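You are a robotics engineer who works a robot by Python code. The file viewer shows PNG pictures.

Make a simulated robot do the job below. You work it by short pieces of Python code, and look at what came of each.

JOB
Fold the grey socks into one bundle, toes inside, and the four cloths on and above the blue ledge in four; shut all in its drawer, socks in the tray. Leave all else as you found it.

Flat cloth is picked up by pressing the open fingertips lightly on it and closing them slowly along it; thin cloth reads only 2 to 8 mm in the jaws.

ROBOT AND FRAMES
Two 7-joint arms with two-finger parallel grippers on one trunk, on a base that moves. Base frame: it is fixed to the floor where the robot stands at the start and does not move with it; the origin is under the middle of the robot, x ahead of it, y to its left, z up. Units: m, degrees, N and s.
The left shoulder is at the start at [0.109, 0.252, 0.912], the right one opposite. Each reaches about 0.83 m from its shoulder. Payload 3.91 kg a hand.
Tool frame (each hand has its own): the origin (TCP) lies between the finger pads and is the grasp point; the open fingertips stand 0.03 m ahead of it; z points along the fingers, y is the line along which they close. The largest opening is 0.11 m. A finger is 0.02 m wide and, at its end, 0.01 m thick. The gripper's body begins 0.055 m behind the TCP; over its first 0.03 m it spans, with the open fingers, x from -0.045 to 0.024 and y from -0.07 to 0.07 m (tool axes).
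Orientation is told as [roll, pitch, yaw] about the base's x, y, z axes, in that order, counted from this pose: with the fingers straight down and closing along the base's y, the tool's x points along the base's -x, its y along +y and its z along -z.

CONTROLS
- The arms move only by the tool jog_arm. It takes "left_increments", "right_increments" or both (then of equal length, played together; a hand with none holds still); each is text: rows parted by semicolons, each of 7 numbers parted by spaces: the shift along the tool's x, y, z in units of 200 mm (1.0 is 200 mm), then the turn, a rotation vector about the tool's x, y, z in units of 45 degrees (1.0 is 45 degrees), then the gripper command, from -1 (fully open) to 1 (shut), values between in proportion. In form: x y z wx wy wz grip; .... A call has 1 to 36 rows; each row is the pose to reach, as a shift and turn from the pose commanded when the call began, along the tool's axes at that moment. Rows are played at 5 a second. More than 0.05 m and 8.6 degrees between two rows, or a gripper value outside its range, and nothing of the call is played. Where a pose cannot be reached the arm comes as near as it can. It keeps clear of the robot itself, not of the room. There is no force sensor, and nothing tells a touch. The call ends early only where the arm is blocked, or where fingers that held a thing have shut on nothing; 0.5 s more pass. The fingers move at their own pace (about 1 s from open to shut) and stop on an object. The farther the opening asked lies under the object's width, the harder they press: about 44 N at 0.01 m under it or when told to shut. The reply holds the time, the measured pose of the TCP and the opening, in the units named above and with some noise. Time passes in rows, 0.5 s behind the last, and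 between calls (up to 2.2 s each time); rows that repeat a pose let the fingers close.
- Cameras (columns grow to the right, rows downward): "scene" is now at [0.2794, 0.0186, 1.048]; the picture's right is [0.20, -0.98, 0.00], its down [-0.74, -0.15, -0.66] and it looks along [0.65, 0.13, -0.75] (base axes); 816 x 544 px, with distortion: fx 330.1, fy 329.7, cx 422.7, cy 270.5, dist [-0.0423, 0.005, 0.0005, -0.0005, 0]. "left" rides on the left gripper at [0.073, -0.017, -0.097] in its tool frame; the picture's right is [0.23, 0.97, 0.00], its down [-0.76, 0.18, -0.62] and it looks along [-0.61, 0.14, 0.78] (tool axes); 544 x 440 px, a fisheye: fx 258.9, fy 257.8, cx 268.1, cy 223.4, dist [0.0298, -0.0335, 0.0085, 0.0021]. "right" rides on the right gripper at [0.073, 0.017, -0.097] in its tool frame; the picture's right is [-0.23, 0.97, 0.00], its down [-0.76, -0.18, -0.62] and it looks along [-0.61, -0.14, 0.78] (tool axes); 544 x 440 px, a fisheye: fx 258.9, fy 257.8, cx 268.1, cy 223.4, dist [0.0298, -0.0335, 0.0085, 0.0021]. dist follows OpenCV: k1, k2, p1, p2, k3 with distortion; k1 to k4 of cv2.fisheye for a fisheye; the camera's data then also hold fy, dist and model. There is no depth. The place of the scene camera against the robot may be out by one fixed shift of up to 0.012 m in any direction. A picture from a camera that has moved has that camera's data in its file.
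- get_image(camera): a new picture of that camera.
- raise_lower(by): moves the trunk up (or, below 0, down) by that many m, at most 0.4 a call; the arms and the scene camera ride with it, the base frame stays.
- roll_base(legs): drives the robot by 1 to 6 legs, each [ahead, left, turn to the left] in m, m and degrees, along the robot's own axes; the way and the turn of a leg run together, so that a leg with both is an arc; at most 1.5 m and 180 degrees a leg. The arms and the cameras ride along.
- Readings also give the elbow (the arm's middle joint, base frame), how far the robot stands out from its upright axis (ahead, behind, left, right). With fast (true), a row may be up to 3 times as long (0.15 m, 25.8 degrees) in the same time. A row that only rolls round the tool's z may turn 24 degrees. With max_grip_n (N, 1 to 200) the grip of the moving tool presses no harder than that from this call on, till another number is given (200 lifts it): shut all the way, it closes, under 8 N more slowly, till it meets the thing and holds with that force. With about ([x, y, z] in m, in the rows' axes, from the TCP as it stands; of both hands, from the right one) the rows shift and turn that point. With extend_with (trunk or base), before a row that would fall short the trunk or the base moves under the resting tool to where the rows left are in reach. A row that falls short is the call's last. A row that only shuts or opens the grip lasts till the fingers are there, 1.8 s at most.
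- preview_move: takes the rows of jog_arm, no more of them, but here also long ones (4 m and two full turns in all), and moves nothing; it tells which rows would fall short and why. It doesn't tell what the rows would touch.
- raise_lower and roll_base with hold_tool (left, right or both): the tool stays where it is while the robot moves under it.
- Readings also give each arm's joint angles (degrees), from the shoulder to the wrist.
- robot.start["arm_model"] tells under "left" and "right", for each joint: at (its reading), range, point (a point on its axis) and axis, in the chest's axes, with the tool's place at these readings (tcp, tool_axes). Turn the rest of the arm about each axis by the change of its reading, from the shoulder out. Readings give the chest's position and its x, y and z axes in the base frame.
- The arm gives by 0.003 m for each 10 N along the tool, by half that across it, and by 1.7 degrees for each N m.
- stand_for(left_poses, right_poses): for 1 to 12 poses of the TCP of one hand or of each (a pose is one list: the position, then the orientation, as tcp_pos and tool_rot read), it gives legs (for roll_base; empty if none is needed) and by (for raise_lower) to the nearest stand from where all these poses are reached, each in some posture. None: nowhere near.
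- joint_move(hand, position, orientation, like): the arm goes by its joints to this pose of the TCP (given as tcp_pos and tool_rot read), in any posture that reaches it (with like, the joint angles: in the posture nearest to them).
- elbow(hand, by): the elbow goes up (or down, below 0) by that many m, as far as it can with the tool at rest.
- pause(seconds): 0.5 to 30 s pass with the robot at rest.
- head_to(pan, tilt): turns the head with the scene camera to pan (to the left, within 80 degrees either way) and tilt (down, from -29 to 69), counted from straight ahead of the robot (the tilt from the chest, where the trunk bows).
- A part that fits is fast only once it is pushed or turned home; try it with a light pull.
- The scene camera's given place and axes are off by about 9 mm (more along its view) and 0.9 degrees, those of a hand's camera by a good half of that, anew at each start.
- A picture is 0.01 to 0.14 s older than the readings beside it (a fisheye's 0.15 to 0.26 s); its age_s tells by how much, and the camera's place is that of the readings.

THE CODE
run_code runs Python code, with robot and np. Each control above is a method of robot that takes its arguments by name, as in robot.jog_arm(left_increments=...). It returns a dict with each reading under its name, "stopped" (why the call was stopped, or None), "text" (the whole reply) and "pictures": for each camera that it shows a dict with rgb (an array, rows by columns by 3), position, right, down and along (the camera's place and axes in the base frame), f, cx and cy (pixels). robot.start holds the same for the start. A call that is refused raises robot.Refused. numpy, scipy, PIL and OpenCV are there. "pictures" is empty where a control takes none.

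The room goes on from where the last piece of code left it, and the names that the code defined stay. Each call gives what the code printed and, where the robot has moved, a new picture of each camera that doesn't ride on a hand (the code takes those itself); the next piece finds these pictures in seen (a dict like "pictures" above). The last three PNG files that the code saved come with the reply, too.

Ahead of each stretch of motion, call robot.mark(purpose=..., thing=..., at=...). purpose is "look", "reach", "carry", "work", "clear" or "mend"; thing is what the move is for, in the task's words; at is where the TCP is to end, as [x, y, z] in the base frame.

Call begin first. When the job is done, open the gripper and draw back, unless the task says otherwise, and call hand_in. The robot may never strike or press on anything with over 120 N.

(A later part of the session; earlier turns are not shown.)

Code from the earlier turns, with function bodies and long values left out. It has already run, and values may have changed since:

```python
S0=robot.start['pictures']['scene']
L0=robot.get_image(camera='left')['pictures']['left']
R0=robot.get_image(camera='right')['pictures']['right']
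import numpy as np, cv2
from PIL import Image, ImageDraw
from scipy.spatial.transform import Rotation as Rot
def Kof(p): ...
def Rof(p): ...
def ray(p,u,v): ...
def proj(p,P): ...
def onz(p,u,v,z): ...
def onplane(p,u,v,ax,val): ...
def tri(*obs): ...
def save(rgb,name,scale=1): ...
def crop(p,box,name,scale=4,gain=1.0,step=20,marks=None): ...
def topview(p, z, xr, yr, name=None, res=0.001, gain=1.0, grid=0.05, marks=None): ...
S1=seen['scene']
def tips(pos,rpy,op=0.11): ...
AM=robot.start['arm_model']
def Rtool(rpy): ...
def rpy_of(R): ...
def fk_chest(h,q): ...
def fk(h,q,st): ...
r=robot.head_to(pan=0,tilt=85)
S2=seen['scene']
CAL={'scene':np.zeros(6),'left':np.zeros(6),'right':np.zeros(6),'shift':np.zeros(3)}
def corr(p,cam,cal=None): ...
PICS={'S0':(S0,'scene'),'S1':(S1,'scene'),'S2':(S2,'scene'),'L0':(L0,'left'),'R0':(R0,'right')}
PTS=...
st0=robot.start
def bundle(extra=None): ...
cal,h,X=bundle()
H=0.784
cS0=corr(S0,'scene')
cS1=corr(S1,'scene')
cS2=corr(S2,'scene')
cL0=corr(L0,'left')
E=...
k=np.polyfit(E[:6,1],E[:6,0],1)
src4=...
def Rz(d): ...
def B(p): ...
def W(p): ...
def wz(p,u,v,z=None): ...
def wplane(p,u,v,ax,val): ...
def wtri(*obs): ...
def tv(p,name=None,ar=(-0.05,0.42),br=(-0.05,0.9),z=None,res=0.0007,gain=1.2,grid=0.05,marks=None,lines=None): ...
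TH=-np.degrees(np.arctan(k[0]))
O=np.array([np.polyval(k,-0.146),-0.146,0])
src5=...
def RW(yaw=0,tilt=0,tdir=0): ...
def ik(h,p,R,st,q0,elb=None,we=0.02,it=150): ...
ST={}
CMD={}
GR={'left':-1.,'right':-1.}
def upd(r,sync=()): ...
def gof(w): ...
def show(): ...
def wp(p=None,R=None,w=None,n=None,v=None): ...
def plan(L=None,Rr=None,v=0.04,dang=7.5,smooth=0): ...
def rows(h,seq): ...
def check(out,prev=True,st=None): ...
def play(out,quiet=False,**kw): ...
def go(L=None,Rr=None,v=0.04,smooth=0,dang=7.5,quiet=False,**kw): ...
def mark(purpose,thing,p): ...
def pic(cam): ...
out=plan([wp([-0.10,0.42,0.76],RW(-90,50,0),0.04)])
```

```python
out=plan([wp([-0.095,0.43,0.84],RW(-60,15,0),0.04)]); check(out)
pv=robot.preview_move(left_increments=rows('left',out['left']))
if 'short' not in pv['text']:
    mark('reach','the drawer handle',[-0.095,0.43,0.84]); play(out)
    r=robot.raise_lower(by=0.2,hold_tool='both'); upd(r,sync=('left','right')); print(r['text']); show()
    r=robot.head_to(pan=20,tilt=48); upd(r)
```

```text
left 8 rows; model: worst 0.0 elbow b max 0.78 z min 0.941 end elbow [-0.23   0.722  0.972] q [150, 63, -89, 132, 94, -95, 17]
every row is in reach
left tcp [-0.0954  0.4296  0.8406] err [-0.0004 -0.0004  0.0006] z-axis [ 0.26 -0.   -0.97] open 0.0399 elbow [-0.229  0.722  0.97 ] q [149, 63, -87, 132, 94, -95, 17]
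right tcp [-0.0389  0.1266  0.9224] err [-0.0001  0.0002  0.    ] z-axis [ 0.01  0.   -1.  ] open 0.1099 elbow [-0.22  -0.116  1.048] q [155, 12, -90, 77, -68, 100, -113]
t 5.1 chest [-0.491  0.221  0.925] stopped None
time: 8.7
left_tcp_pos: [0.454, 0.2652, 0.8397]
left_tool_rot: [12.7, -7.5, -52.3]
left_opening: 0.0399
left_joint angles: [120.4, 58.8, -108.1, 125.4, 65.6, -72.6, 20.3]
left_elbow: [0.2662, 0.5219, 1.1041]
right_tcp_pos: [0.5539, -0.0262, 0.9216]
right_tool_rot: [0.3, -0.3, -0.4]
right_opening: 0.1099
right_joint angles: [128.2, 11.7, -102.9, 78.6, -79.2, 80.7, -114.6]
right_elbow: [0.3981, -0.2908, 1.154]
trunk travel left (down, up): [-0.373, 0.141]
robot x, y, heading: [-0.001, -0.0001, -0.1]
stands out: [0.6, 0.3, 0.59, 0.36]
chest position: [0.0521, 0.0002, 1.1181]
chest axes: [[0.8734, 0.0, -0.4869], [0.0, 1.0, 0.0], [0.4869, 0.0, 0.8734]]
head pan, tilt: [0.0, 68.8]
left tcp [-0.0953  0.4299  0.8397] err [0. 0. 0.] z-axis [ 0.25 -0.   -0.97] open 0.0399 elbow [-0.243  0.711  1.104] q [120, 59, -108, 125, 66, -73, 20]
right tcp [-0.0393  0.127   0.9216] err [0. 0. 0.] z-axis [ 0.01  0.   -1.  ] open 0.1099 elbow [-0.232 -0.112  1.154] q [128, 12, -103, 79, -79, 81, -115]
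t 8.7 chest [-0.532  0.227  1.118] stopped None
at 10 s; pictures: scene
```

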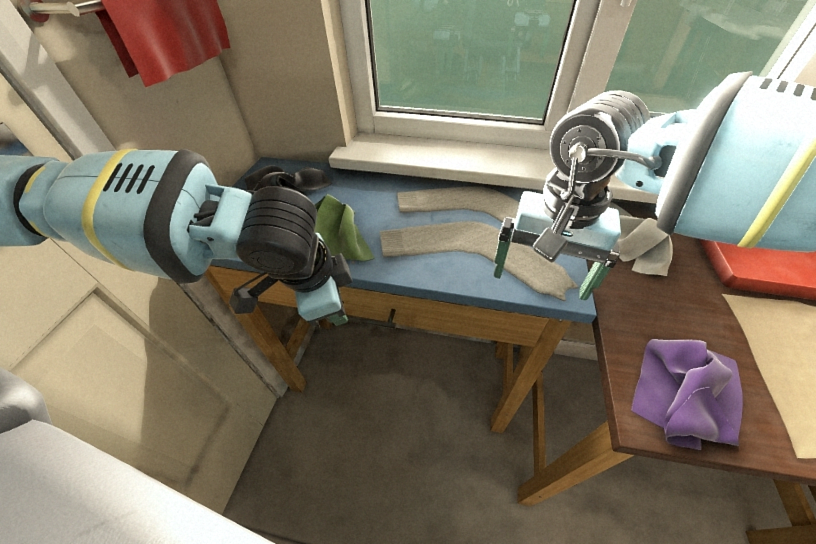

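```python
S3=corr(seen['scene'],'scene'); L3=pic('left'); st3=dict(ST)
bar=[B([-0.0336,0.4935,0.699]),B([-0.0336,0.3515,0.699]),B([0,0.478,0.699]),B([0,0.365,0.699]),B([0,0,H]),B([0,0.84,H])]
crop(L3,(0,0,544,440),'a.png',2,1.3,marks=bar,step=40)
crop(S3,(200,150,620,380),'b.png',3,1.3,marks=bar,step=20)
def barpose(a,tilt,off=0.018):
    R=RW(-90,tilt,0); return W(B([a,0.42,0.699])-off*R[:,2]),R
p1,R1=barpose(-0.0336,52)
out=plan([wp(p1+[-0.04,0,0.032],R1),wp(p1,R1,v=0.02),wp(*barpose(-0.10,40)),wp(*barpose(-0.30,10))]); check(out)
```

```text
left 17 rows; model: worst 0.0167 elbow b max 0.708 z min 1.018 end elbow [-0.238  0.689  1.019] q [101, 52, -129, 142, 28, -77, 26]
every row is in reach
at 10 s; pictures: scene, a.png, b.png
```

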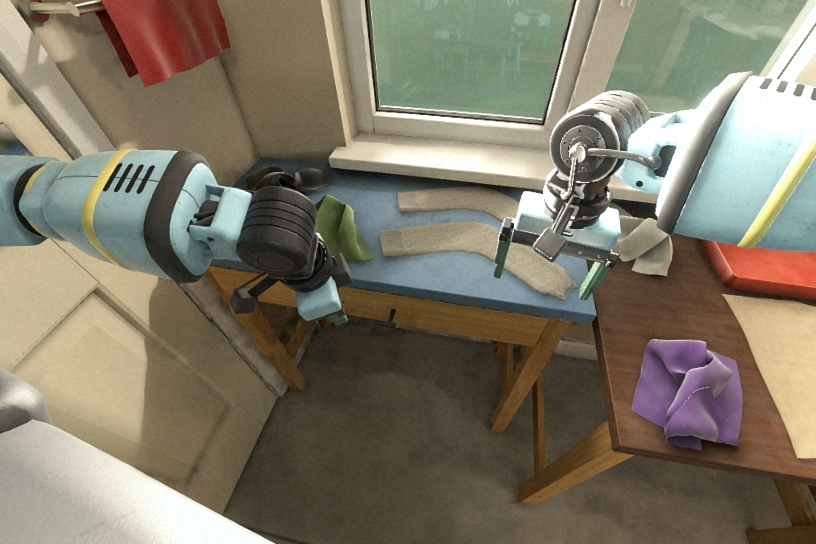

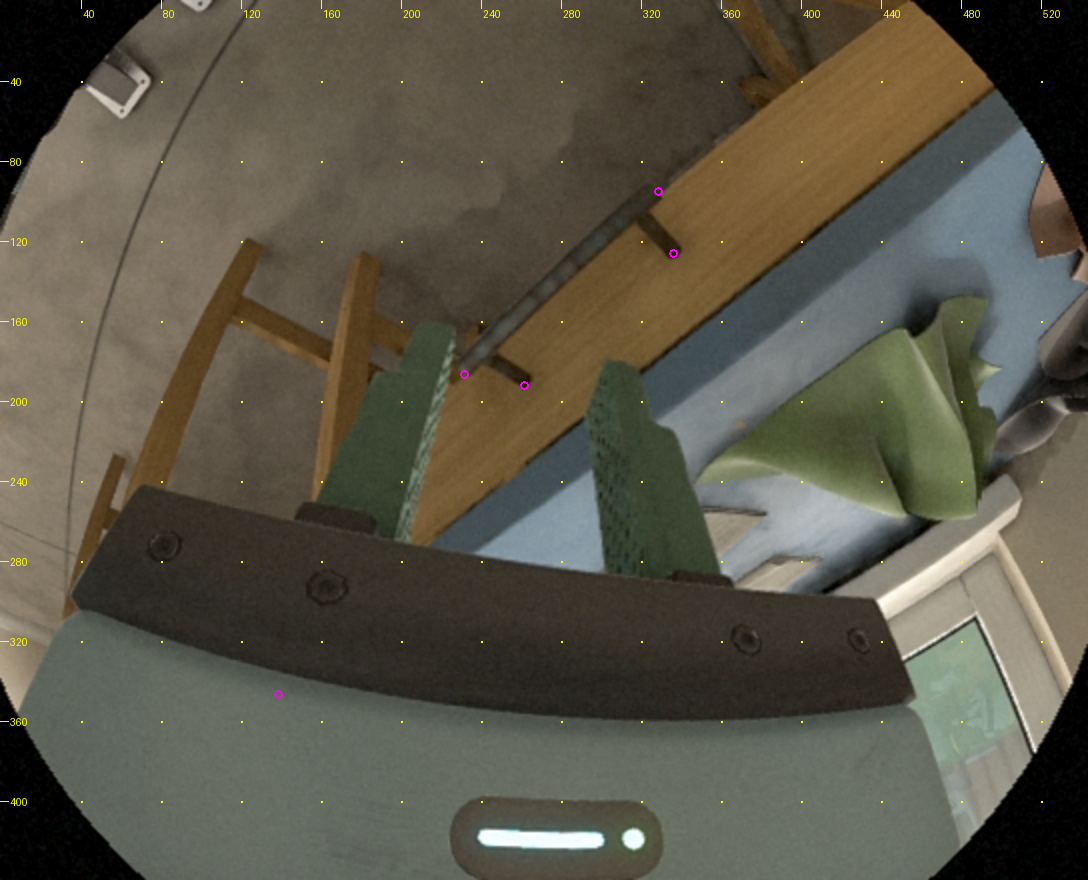

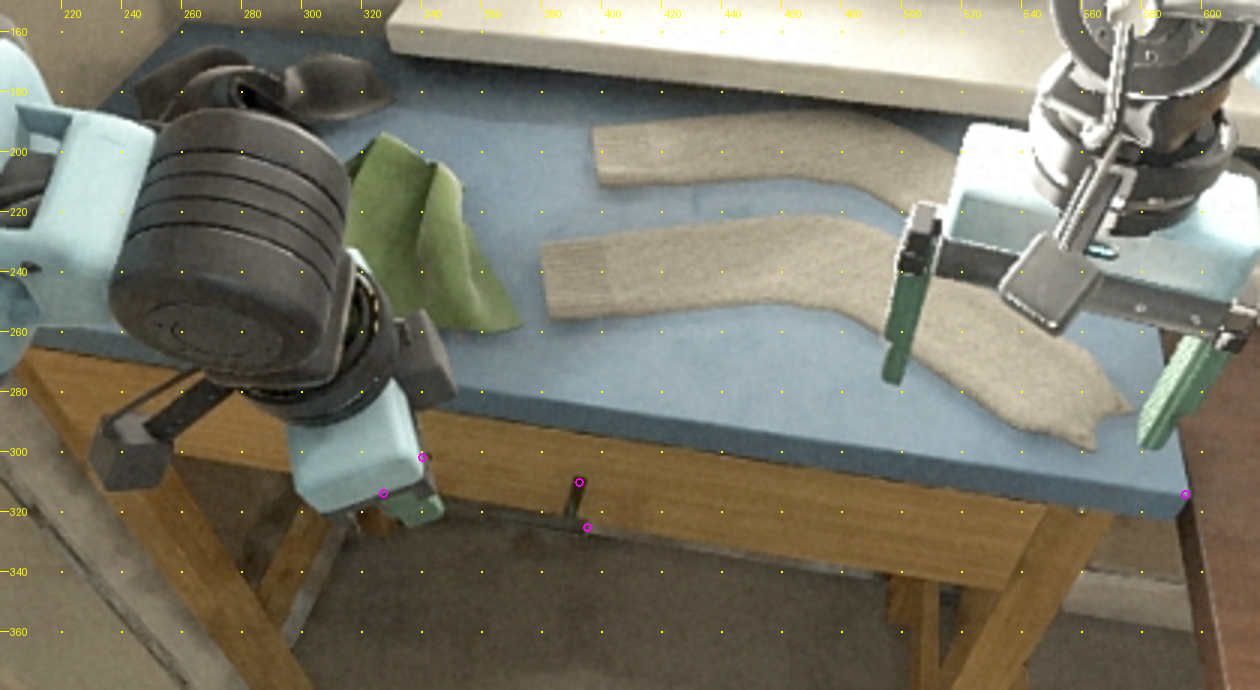

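```python
PICS['S3']=(S3['raw'],'scene'); PICS['L3']=(L3['raw'],'left')
def add(n,*o): PTS[n][1].append(o)
add('postL','L3',337,125.5); add('postR','L3',262,189); add('barL','L3',326.5,92.5); add('barR','L3',231,183); add('speck','L3',369,211.5); add('green','L3',348,240)
add('corner','S3',595,313.5); add('toea','S3',564.5,299.5); add('toeb','S3',577.5,286.5); add('cuffa','S3',382.5,255.5); add('cuffb','S3',379.5,230.5); add('green','S3',373,258); add('speck','S3',352.5,262); add('gtop','S3',327,193.5); add('postR','S3',392.5,309.5); add('drawerlow','S3',534,344.5)
cal,h,X=bundle()
for n in('corner','barL','barR','postL','postR','drawerlow','cuffa','toea','green'): print(n,W(X[n]))
for z in(0.1,0.2,0.3): print(z,[onz(L3,u,v,z) for u,v in[(60,58),(74,40),(100,5)]])
crop(L3,(0,0,200,160),'a.png',5,1.8)
```

```text
rms 0.5123411580711783 h 0.7825856194509229 +- 0.0032030299388759245 finger [-0.0004  0.0005 -0.0005 -0.0015] arm {'left': array([0.0008, 0.001 , 0.0035]), 'right': array([-0.0011, -0.0008, -0.0022])}
scene [-0.0012  0.0047 -0.0003] [-0.2549  0.5515  0.5185]
left [0.0025 0.0001 0.0043] [-0.2356  0.2744 -0.1527]
right [0.0008 0.0006 0.0083] [ 0.0702  0.3662 -0.2285]
shift [ 0.0015 -0.0009 -0.0017] []
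corner [ 0.0012 -0.0001  0.7828]
barL [-0.0339  0.4938  0.6992]
barR [-0.0327  0.3523  0.6973]
postL [0.0032 0.4787 0.6979]
postR [0.0024 0.3666 0.698 ]
drawerlow [0.0146 0.0655 0.6307]
cuffa [0.0653 0.3968 0.7866]
toea [0.0214 0.0505 0.785 ]
green [0.0606 0.4146 0.7827]
0.1 [array([ 0.11  , -0.1141,  0.1   ]), array([ 0.1188, -0.0377,  0.1   ]), array([0.1198, 0.0961, 0.1   ])]
0.2 [array([ 0.1425, -0.0624,  0.2   ]), array([0.1501, 0.0047, 0.2   ]), array([0.151 , 0.1222, 0.2   ])]
0.3 [array([ 0.1749, -0.0107,  0.3   ]), array([0.1815, 0.0471, 0.3   ]), array([0.1823, 0.1483, 0.3   ])]
at 10 s; pictures: a.png
```

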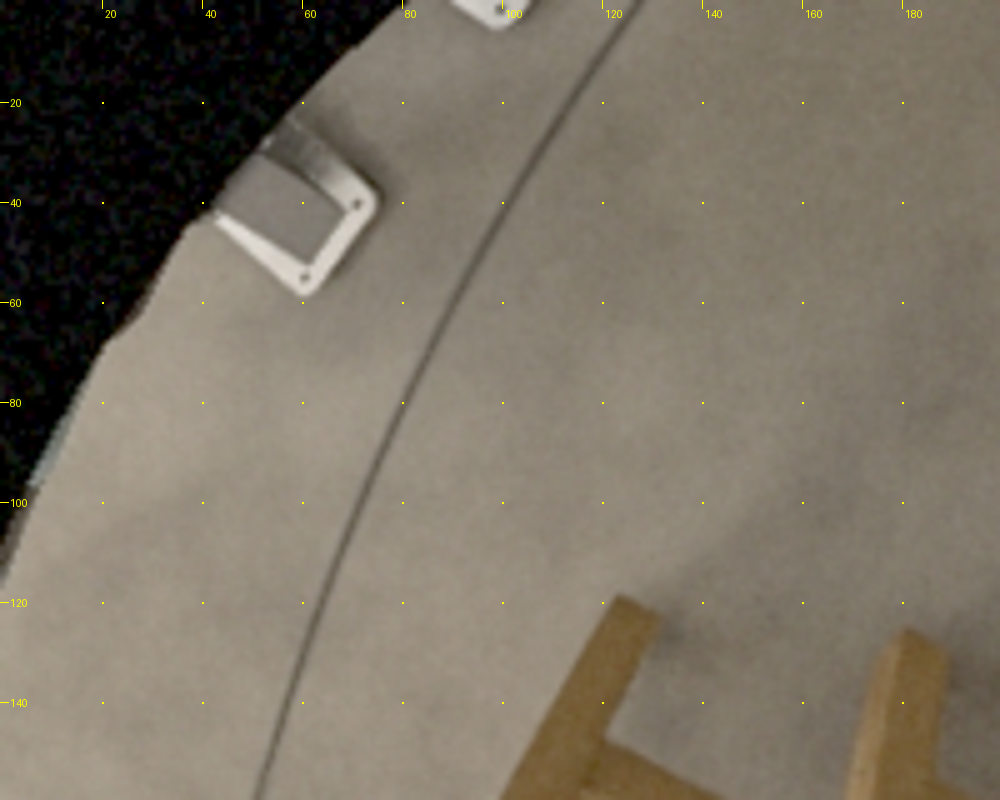

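```python
CAL.update(cal); H=0.783
def barpose(a,tilt,off=0.017,z=0.696):
    R=RW(-90,tilt,0); return W(B([a,0.42,z])-off*R[:,2]),R
p1,R1=barpose(-0.034,52)
mark('reach','the drawer handle',p1)
go([wp(p1+[-0.04,0,0.032],R1,0.036),wp(p1,R1,v=0.018)],smooth=1)
L4=pic('left'); crop(L4,(120,60,440,300),'a.png',3,1.4,marks=bar,step=20)
```

```text
left tcp [-0.0467  0.4206  0.7066] err [0.0007 0.0006 0.0001] z-axis [ 0.79 -0.   -0.61] open 0.037 elbow [-0.218  0.662  1.015] q [101, 47, -124, 113, -3, -70, 29]
right tcp [-0.039   0.1268  0.9222] err [ 0.0003 -0.0001  0.0006] z-axis [ 0.01  0.   -1.  ] open 0.1099 elbow [-0.232 -0.112  1.154] q [128, 12, -103, 79, -79, 81, -115]
t 12.4 chest [-0.532  0.227  1.118] stopped None
at 12 s; pictures: scene, a.png
```

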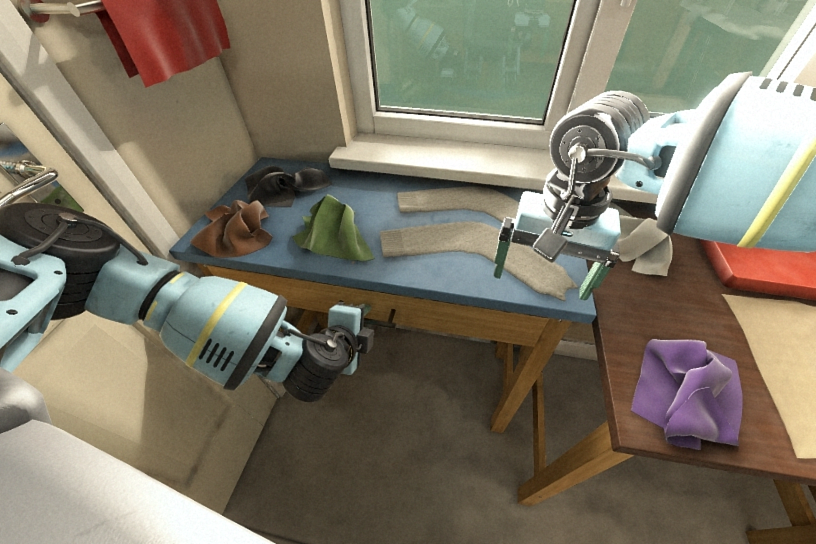

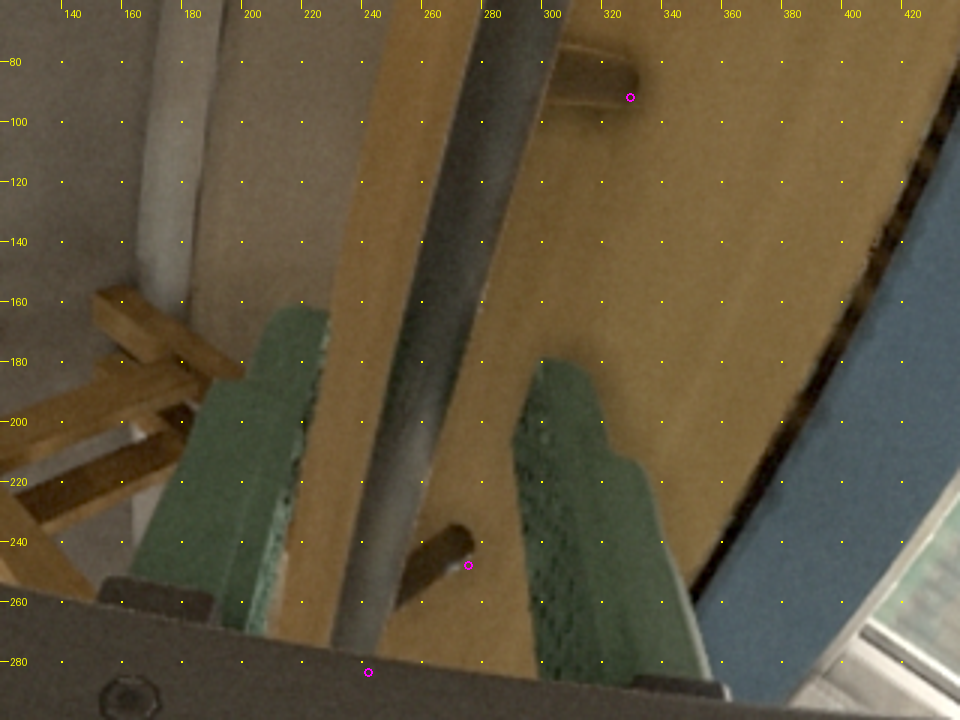

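```python
go([wp(w=0.0,n=1)],max_grip_n=20)
if 0.006<ST['left_opening']<0.018:
    pe,Re=barpose(-0.224,22)
    mark('work','the drawer',pe)
    go([wp(*barpose(-0.05,50),n=1),wp(*barpose(-0.19,27),v=0.025),wp(pe,Re,v=0.015)])
```

```text
left tcp [-0.0475  0.4207  0.7061] err [-0.0001  0.0007 -0.0004] z-axis [ 0.79 -0.   -0.61] open 0.0116 elbow [-0.219  0.662  1.014] q [100, 47, -124, 113, -3, -70, 29]
right tcp [-0.039   0.1268  0.9222] err [ 0.0003 -0.0001  0.0006] z-axis [ 0.01  0.   -1.  ] open 0.1099 elbow [-0.232 -0.112  1.154] q [128, 12, -103, 79, -79, 81, -115]
t 14.2 chest [-0.532  0.227  1.118] stopped None
left tcp [-0.2291  0.4201  0.714 ] err [0.0013 0.0001 0.0022] z-axis [ 0.38 -0.   -0.92] open 0.0116 elbow [-0.246  0.696  1.017] q [98, 54, -123, 138, 20, -77, 22]
right tcp [-0.0389  0.1267  0.922 ] err [ 0.0004 -0.0003  0.0004] z-axis [ 0.01  0.   -1.  ] open 0.1099 elbow [-0.232 -0.112  1.154] q [128, 12, -103, 79, -79, 81, -115]
t 16.7 chest [-0.532  0.227  1.118] stopped None
at 17 s; pictures: scene
```

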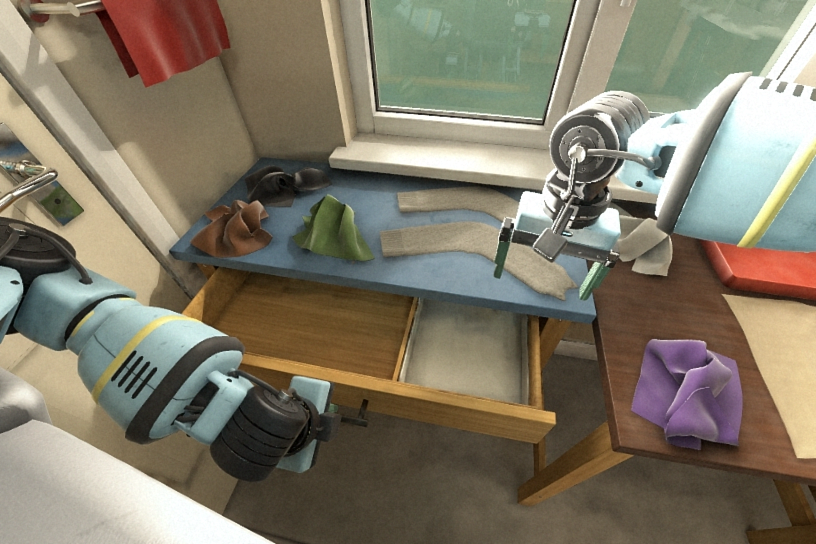

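```python
S5=corr(seen['scene'],'scene'); L5=pic('left'); R5=pic('right')
crop(S5,(170,240,590,460),'a.png',3,1.4)
crop(L5,(0,0,544,440),'b.png',2,1.5,step=40)
crop(R5,(0,0,544,440),'c.png',2,1.5,step=40)
```

```text
at 17 s; pictures: a.png, b.png, c.png
```

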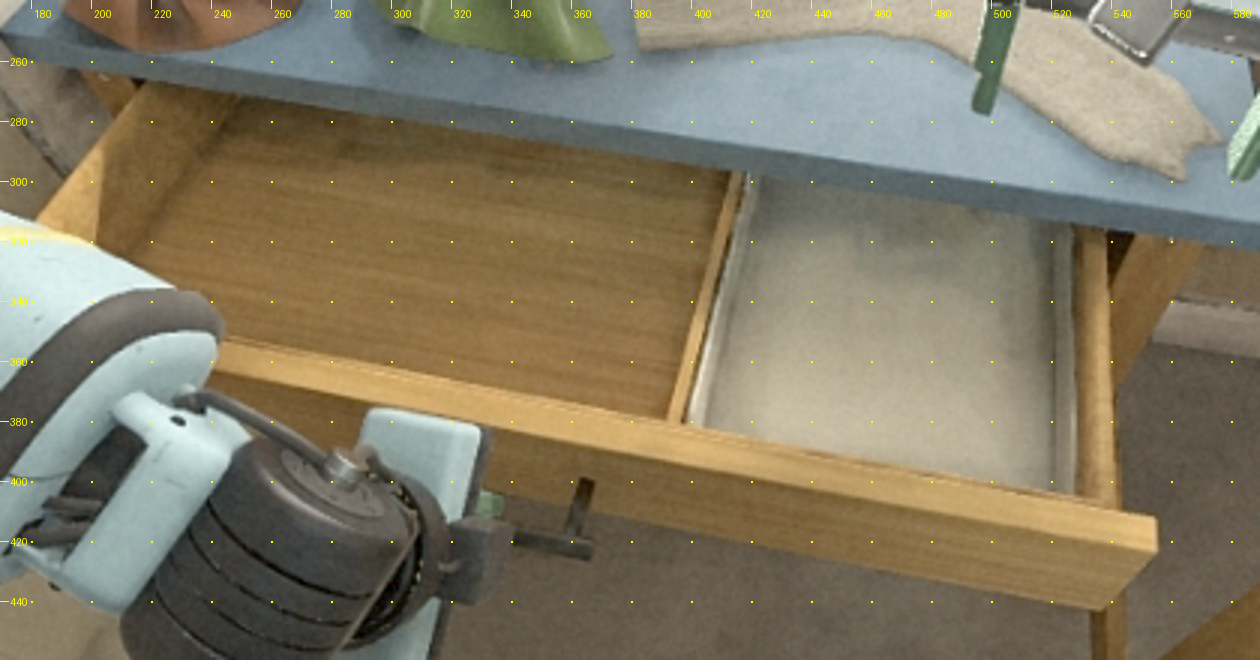

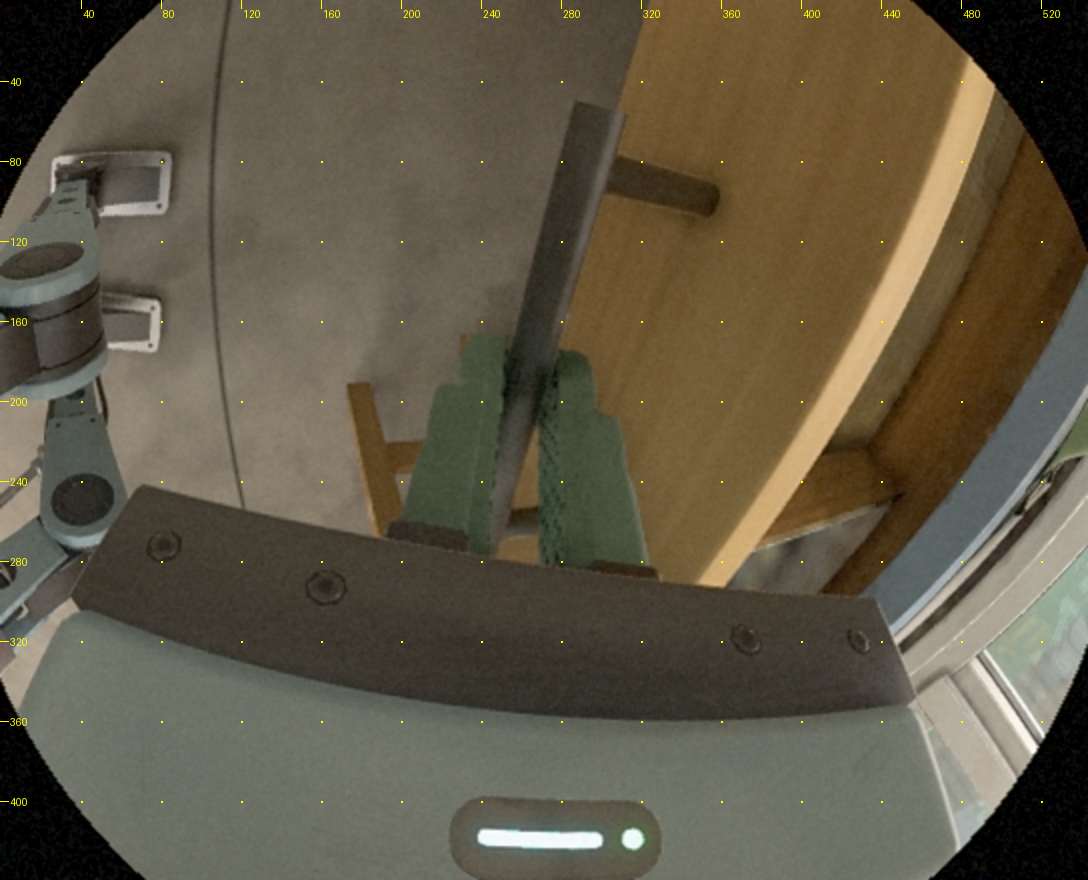

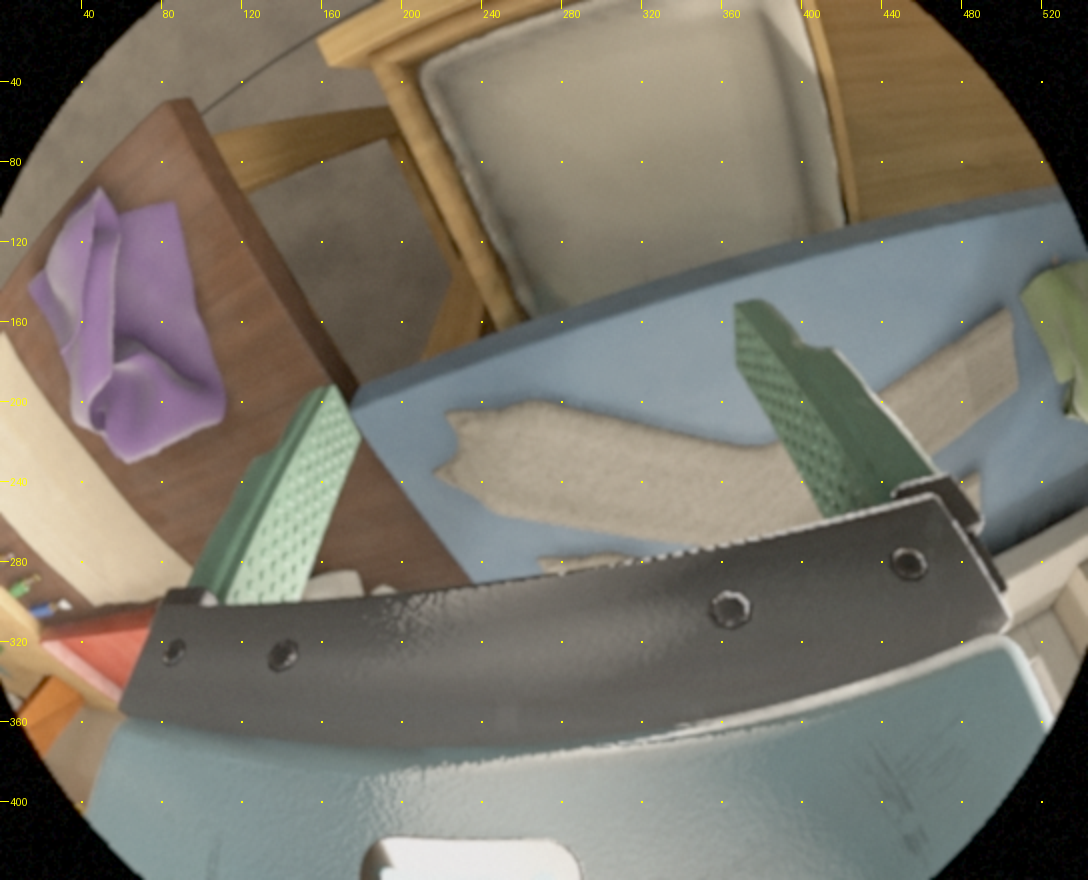

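```python
print('front top corner',wtri((S5,555,412.5),(R5,158,19)), wplane(S5,555,423.5,0,-0.187), wplane(S5,536,443,0,-0.187))
for z in(0.64,0.65): print('left floor edge',z,wz(S5,247,274,z),wz(S5,213,326,z))
print('left wall top',wz(S5,218,268,0.745),wz(S5,182,312,0.745))
# divider top edge seen in S5 and R5: intersect the two planes
def line2(pa,a1,a2,pb,b1,b2):
    o1,d1=ray(pa,*a1); _,d2=ray(pa,*a2); n1=np.cross(d1,d2); o2,e1=ray(pb,*b1); _,e2=ray(pb,*b2); n2=np.cross(e1,e2)
    return [W(o1+d*((o2-o1)@n2)/(d@n2)) for d in(d1,d2)]
print('divider top',line2(S5,(415.5,297),(394,379),L5,(410,225.5),(436,224)))
print('divider top',line2(S5,(415.5,297),(394,379),R5,(426,108),(404,5)))
print('divider floor edge (L5) at b=.325', wplane(L5,439,218,1,0.325), wplane(L5,449,245,1,0.325))
print('tray rim right',line2(S5,(527,317),(527,403),R5,(258,150),(211,40)))
for y,(u,v) in[(0.1,(53,160)),(0.15,(50,128)),(-0.1,(64,240)),(-0.06,(63,250))]: print('knee',onplane(L5,u,v,1,y))
print('toes',onz(L5,85,78,0.01),onz(L5,84,106,0.01),onz(L5,80,150,0.01),onz(L5,78,174,0.01))
print('door lever',[wplane(S5,u,v,1,0.80) for u,v in[(54,176),(0,203)]], wplane(S5,20,168,1,0.866))
tv(S5,'a.png',ar=(-0.25,0.15),br=(0,0.85),z=0.648,res=0.0008)
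```

```text
front top corner (array([-0.1753,  0.0756,  0.7647]), array([0.001, 0.001])) [-0.187   0.0719  0.7535] [-0.187   0.0717  0.6472]
left floor edge 0.64 [0.0766 0.765  0.64  ] [-0.0772  0.7588  0.64  ]
left floor edge 0.65 [0.0693 0.7563 0.65  ] [-0.0819  0.7503  0.65  ]
left wall top [0.0043 0.7452 0.745 ] [-0.1108  0.7473  0.745 ]
divider top [array([0.0739, 0.3342, 0.6558]), array([-0.1189,  0.3372,  0.6441])]
divider top [array([0.0327, 0.3249, 0.7116]), array([-0.1454,  0.3263,  0.7087])]
divider floor edge (L5) at b=.325 [0.1739 0.325  0.6384] [0.1176 0.325  0.699 ]
tray rim right [array([0.0473, 0.0916, 0.681 ]), array([-0.1549,  0.1067,  0.7317])]
knee [0.1343 0.1    0.4184]
knee [0.1279 0.15   0.4129]
knee [ 0.126  -0.1     0.3839]
knee [ 0.1424 -0.06    0.4508]
toes [0.0856 0.1504 0.01  ] [0.0938 0.0668 0.01  ] [ 0.0899 -0.0761  0.01  ] [ 0.0831 -0.1631  0.01  ]
door lever [array([-0.0874,  0.8   ,  1.0213]), array([-0.1564,  0.8   ,  1.0272])] [-0.0816  0.866   1.0242]
at 17 s; pictures: a.png
```

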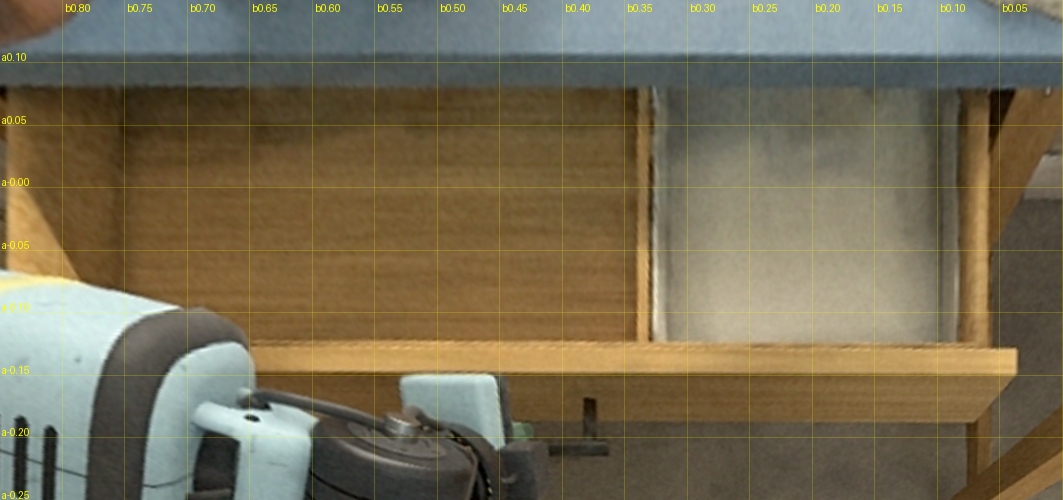

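```python
pe,Re=barpose(-0.262,14)
out=plan([wp(pe,Re,v=0.012)]); check(out)
mark('work','the drawer',pe); r=play(out)
go([wp(w=0.034,n=2)],quiet=True)
mark('clear','the drawer handle',[-0.17,0.40,0.93])
out=plan([wp(pe+[-0.006,0,0.06]),wp([-0.23,0.41,0.86],RW(-50,5,0),0.05),wp([-0.17,0.40,0.93],RW(-20,0,0),0.06)],smooth=1); check(out)
```

```text
left 3 rows; model: worst 0.0 elbow b max 0.697 z min 1.016 end elbow [-0.247  0.697  1.016] q [98, 54, -123, 140, 27, -76, 21]
every row is in reach
left tcp [-0.2655  0.4201  0.7143] err [0.0006 0.0001 0.0018] z-axis [ 0.25  0.   -0.97] open 0.0116 elbow [-0.246  0.696  1.018] q [99, 54, -124, 141, 27, -77, 22]
right tcp [-0.0391  0.1268  0.9223] err [ 0.0002 -0.0001  0.0007] z-axis [ 0.01  0.   -1.  ] open 0.1099 elbow [-0.232 -0.112  1.154] q [128, 12, -103, 79, -79, 81, -114]
t 17.6 chest [-0.532  0.227  1.118] stopped None
left 13 rows; model: worst 0.0549 elbow b max 0.716 z min 1.032 end elbow [-0.234  0.702  1.124] q [124, 57, -93, 132, 93, -89, 64]
left hand would fall short: row 1, 2, 3, 4, 5, 6, 7, 8, 9, 10 (row 1: joint 4 at its end (1 is at the shoulder); short by 0.008 m and 0.0 degrees; another posture of the arm reaches the last pose; with extend_with the robot looks for a place from which the rows are in reach)
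at 19 s; pictures: scene
```

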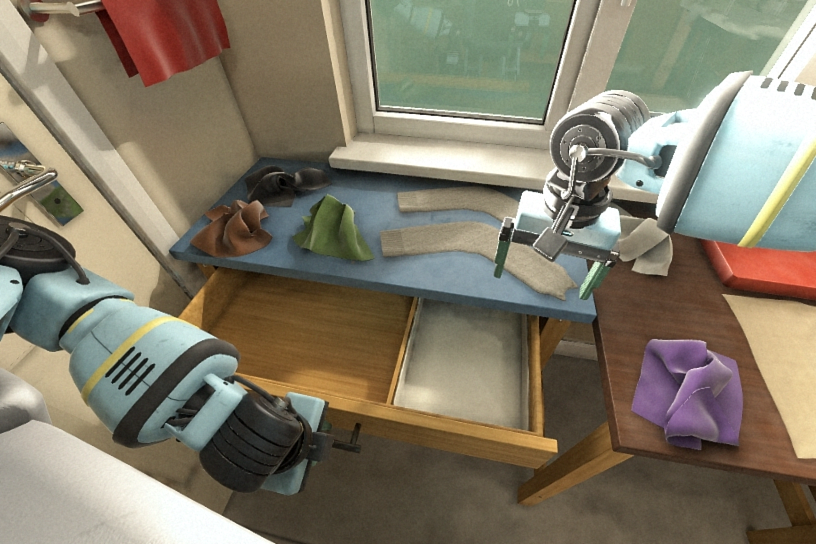

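```python
out=plan([wp([-0.264,0.42,0.742],RW(-90,0,0)),wp([-0.258,0.415,0.80],RW(-85,-14,0)),wp([-0.19,0.39,0.87],RW(-65,-8,0),0.05),wp([-0.13,0.36,0.93],RW(-40,0,0),0.06)],smooth=1); check(out)
pv=robot.preview_move(left_increments=rows('left',out['left']))
if 'short' not in pv['text']:
    mark('clear','the drawer handle',[-0.13,0.36,0.93]); play(out)
    x,y,hd=ST['robot x, y, heading']; tgt=B([-0.40,0.24,0]); d=Rz(-hd)@(tgt-[x,y,0]); print(d,TH-hd)
    # where the left elbow would be after the step
    e=np.array(ST['left_elbow'])-[x,y,0]; print('elbow after',W(tgt+Rz(TH-hd)@e))
```

```text
left 11 rows; model: worst 0.0 elbow b max 0.705 z min 1.036 end elbow [-0.203  0.658  1.157] q [132, 47, -103, 122, 96, -83, 42]
every row is in reach
left tcp [-0.13    0.3597  0.9306] err [ 0.     -0.0003  0.0006] z-axis [ 0.    0.01 -1.  ] open 0.0601 elbow [-0.202  0.657  1.156] q [132, 47, -103, 122, 96, -83, 42]
right tcp [-0.039   0.1267  0.9222] err [ 0.0003 -0.0002  0.0006] z-axis [ 0.01  0.   -1.  ] open 0.1099 elbow [-0.232 -0.112  1.153] q [129, 12, -103, 79, -79, 81, -114]
t 21.3 chest [-0.532  0.227  1.115] stopped None
[0.1814 0.033  0.    ] 8.554166209662004
elbow after [-0.0848  0.7147  1.156 ]
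at 21 s; pictures: scene
```

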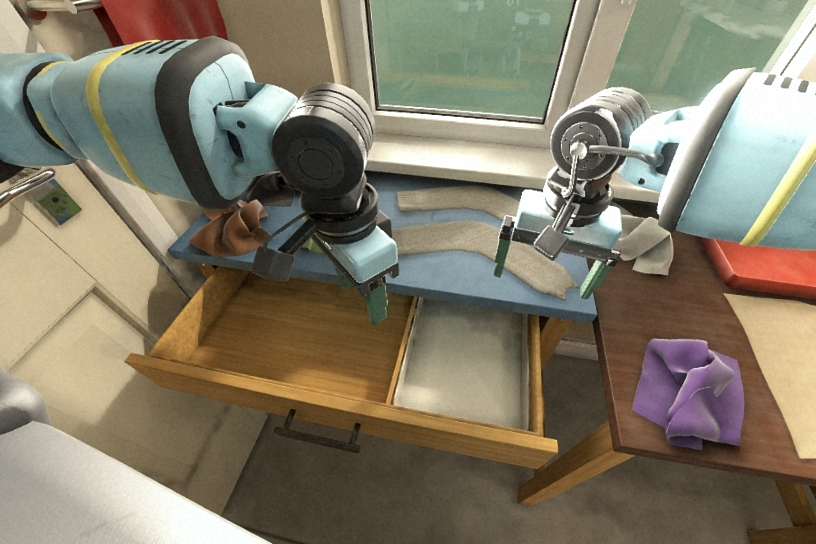

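```python
mark('reach','the grey socks',[0.07,0.42,0.93])
r=robot.roll_base(legs=[[0.182,0.022,8.5]]); upd(r,sync=('left','right')); print(r['text']); show()
print('robot in W',W(list(ST['robot x, y, heading'][:2])+[0]))
r=robot.head_to(pan=5,tilt=56); upd(r)
```

```text
time: 23.1
left_tcp_pos: [0.5781, 0.2879, 0.9298]
left_tool_rot: [0.3, 0.1, -23.0]
left_opening: 0.0601
left_joint angles: [132.5, 46.7, -102.7, 121.7, 95.9, -83.0, 42.1]
left_elbow: [0.4217, 0.551, 1.1561]
right_tcp_pos: [0.7336, 0.0915, 0.9222]
right_tool_rot: [0.2, -0.3, 8.1]
right_opening: 0.1099
right_joint angles: [128.7, 11.8, -102.7, 78.7, -79.0, 81.0, -114.5]
right_elbow: [0.6182, -0.1942, 1.153]
trunk travel left (down, up): [-0.37, 0.144]
robot x, y, heading: [0.1814, 0.0328, 8.8]
stands out: [0.6, 0.3, 0.54, 0.36]
chest position: [0.2335, 0.0434, 1.1151]
chest axes: [[0.8618, 0.1288, -0.4906], [-0.1479, 0.989, -0.0001], [0.4852, 0.0727, 0.8714]]
head pan, tilt: [19.9, 48.0]
left tcp [0.0308 0.4341 0.9298] err [0. 0. 0.] z-axis [ 0.    0.01 -1.  ] open 0.0601 elbow [-0.085  0.717  1.156] q [132, 47, -103, 122, 96, -83, 42]
right tcp [0.1557 0.217  0.9222] err [0. 0. 0.] z-axis [ 0.01  0.   -1.  ] open 0.1099 elbow [-0.    -0.049  1.153] q [129, 12, -103, 79, -79, 81, -114]
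t 23.1 chest [-0.346  0.243  1.115] stopped None
robot in W [-0.3991  0.2401  0.    ]
at 24 s; pictures: scene
```

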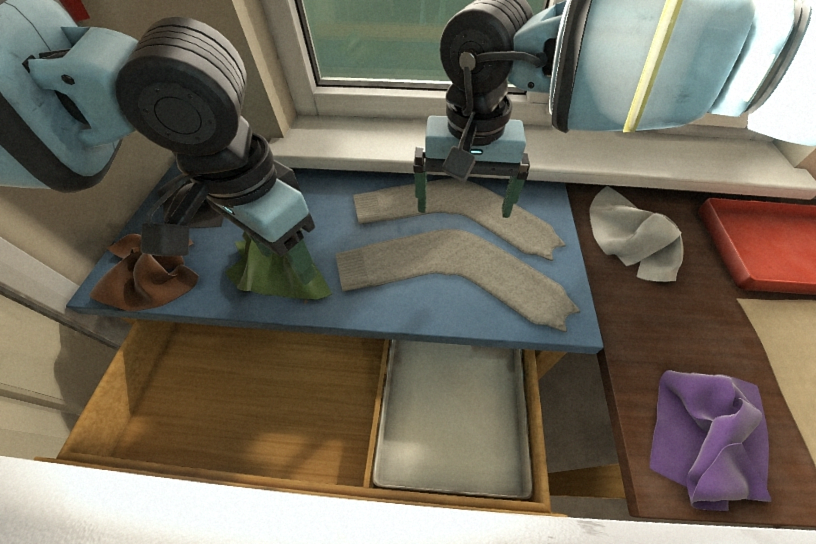

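```python
S6=corr(seen['scene'],'scene'); L6=pic('left'); R6=pic('right'); st6=dict(ST)
print(W(S6['position']))
tv(S6,'a.png')
crop(R6,(0,0,544,440),'b.png',2,1.2,step=40)
crop(L6,(0,0,544,440),'c.png',2,1.2,step=40)
```

```text
[-0.191   0.2502  1.2399]
at 24 s; pictures: a.png, b.png, c.png
```

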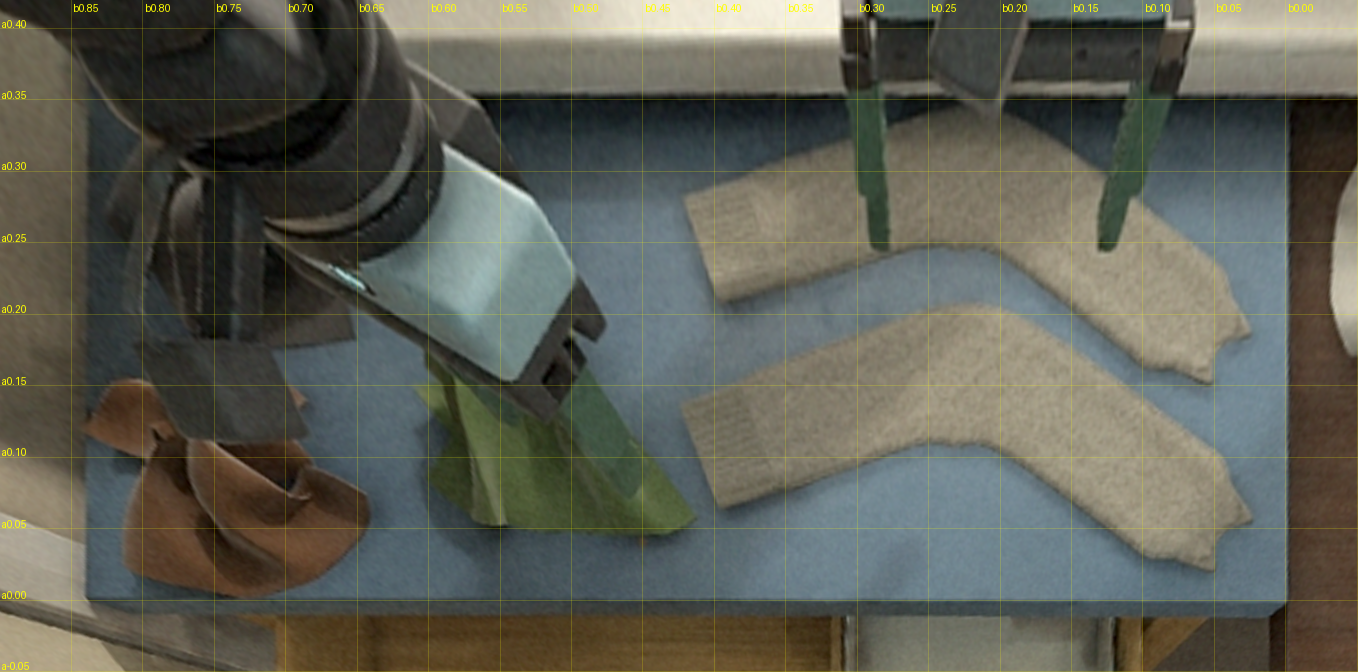

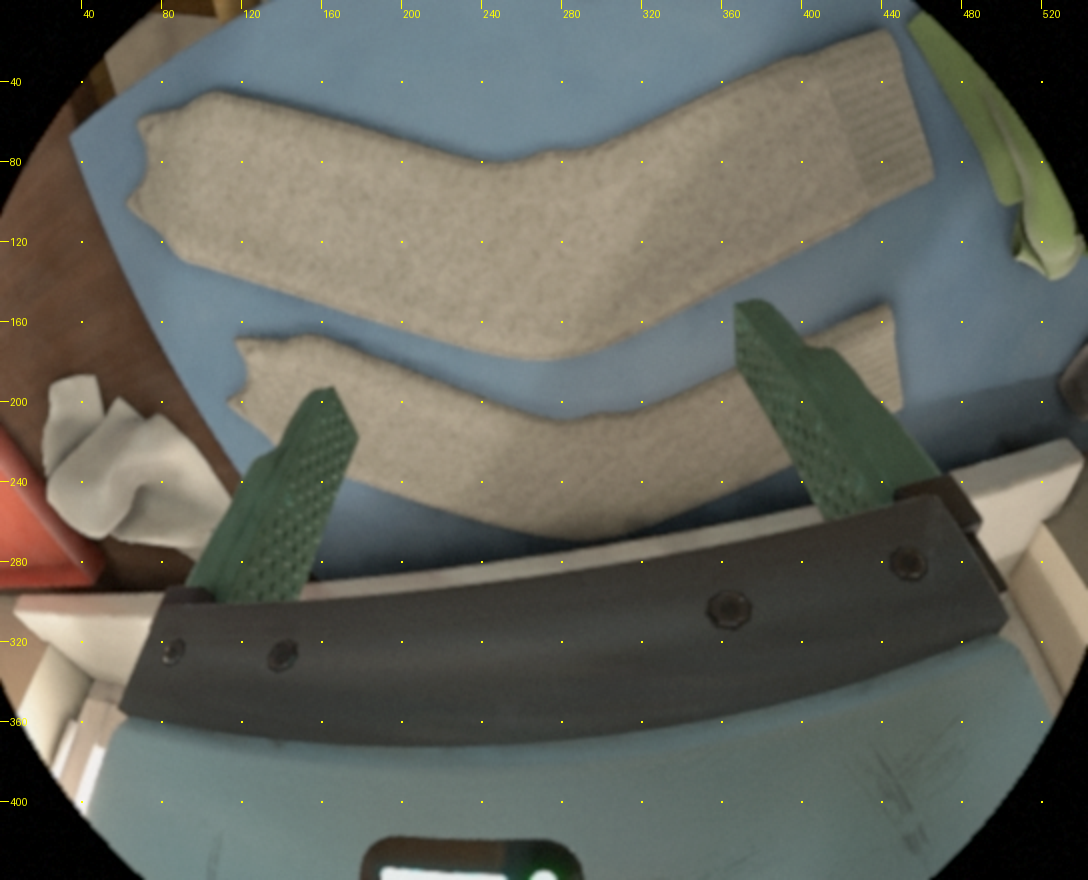

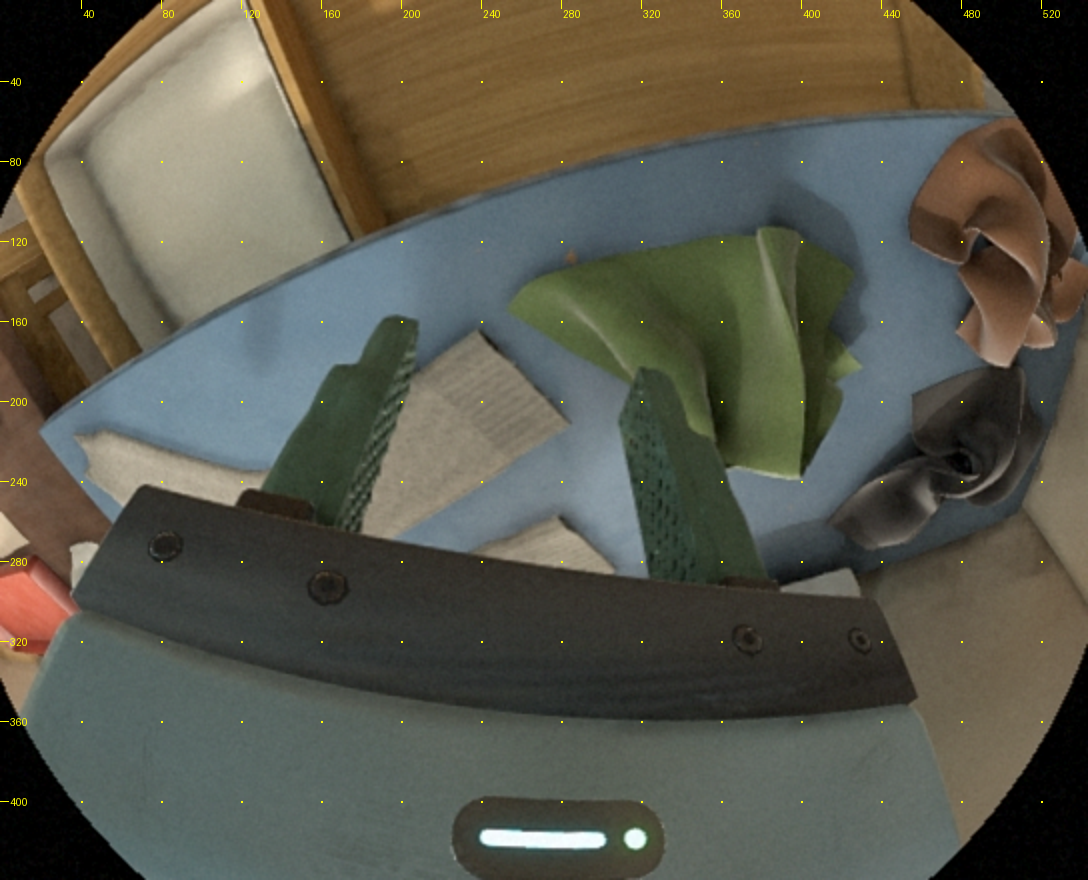

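```python
src6=r'''
def tp(a,b,z,yaw=0,tilt=0,tdir=None,w=None,n=None,v=None):
    """waypoint by the fingertip centre; z is the height of the fingertips' lowest edge above the ledge"""
    R=RW(yaw,tilt,yaw if tdir is None else tdir)
    low=0.01*abs(R[2,0])*0.8
    p=B([a,b,H+z+low])-0.03*R[:,2]
    return dict(p=p,R=R,w=w,n=n,v=v)
def tipof(h):
    R=Rtool(ST[h+'_tool_rot']); p=W(np.array(ST[h+'_tcp_pos'])+0.03*R[:,2]); p[2]-=H+0.008*abs(R[2,0]); return p
def mk(purpose,thing,k): robot.mark(purpose=purpose,thing=thing,at=[float(x) for x in k['p'].round(4)])
def ok(out):
    n=len(next(iter(out.values()))); idx=list(range(n)) if n<=36 else list(np.linspace(0,n-1,36).round().astype(int))
    check(out,prev=False)
    t=robot.preview_move(**{h+'_increments':rows(h,[s[i] for i in idx]) for h,s in out.items()})['text']
    good='short' not in t
    if not good: print(t[:900])
    return good
def do(purpose,thing,L=None,Rr=None,v=0.04,smooth=0,dang=7.5,**kw):
    out=plan(L,Rr,v,dang,smooth)
    if not ok(out): raise RuntimeError('not in reach')
    h='left' if L else 'right'
    robot.mark(purpose=purpose,thing=thing,at=[float(x) for x in out[h][-1][0].round(4)])
    r=play(out,**kw)
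    print('tips',{h:tipof(h) for h in out})
    if r['stopped']: raise RuntimeError('stopped')
    return r
'''
open('mot2.py','w').write(src6); exec(src6)
gl=(0.256,0.3745); gr=(0.205,0.085)
do('reach','the far grey sock',
   [tp(gl[0]-0.01,gl[1],0.05,17,15,w=0.05),tp(*gl,0.008,17,15,v=0.02),tp(*gl,0.001,17,15,v=0.004)],
   [tp(gr[0]-0.005,gr[1]+0.005,0.05,-32,10,w=0.05),tp(*gr,0.008,-32,10,v=0.02),tp(*gr,0.001,-32,10,v=0.004)])
La=pic('left'); Ra=pic('right')
crop(La,(120,60,440,300),'a.png',3,1.2); crop(Ra,(120,60,440,300),'b.png',3,1.2)
```

```text
left 12 rows; model: worst 0.0 elbow b max 0.704 z min 1.086 end elbow [-0.004  0.571  1.086] q [118, 18, -107, 70, 79, -68, 74]
right 12 rows; model: worst 0.0 elbow b max -0.061 z min 1.111 end elbow [-0.012 -0.117  1.111] q [123, 24, -114, 82, -94, 69, -88]
left tcp [0.2483 0.3717 0.8152] err [-0.0003 -0.0005  0.0002] z-axis [ 0.25  0.07 -0.97] open 0.0498 elbow [-0.005  0.572  1.084] q [117, 18, -106, 70, 78, -68, 74]
right tcp [0.2009 0.0879 0.8186] err [0.0003 0.0002 0.0037] z-axis [ 0.15 -0.09 -0.98] open 0.0502 elbow [-0.013 -0.118  1.112] q [122, 24, -113, 82, -94, 69, -88]
t 27.2 chest [-0.347  0.243  1.116] stopped None
tips {'left': array([0.2558, 0.3739, 0.0012]), 'right': array([0.2054, 0.0853, 0.0047])}
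at 27 s; pictures: scene, a.png, b.png
```

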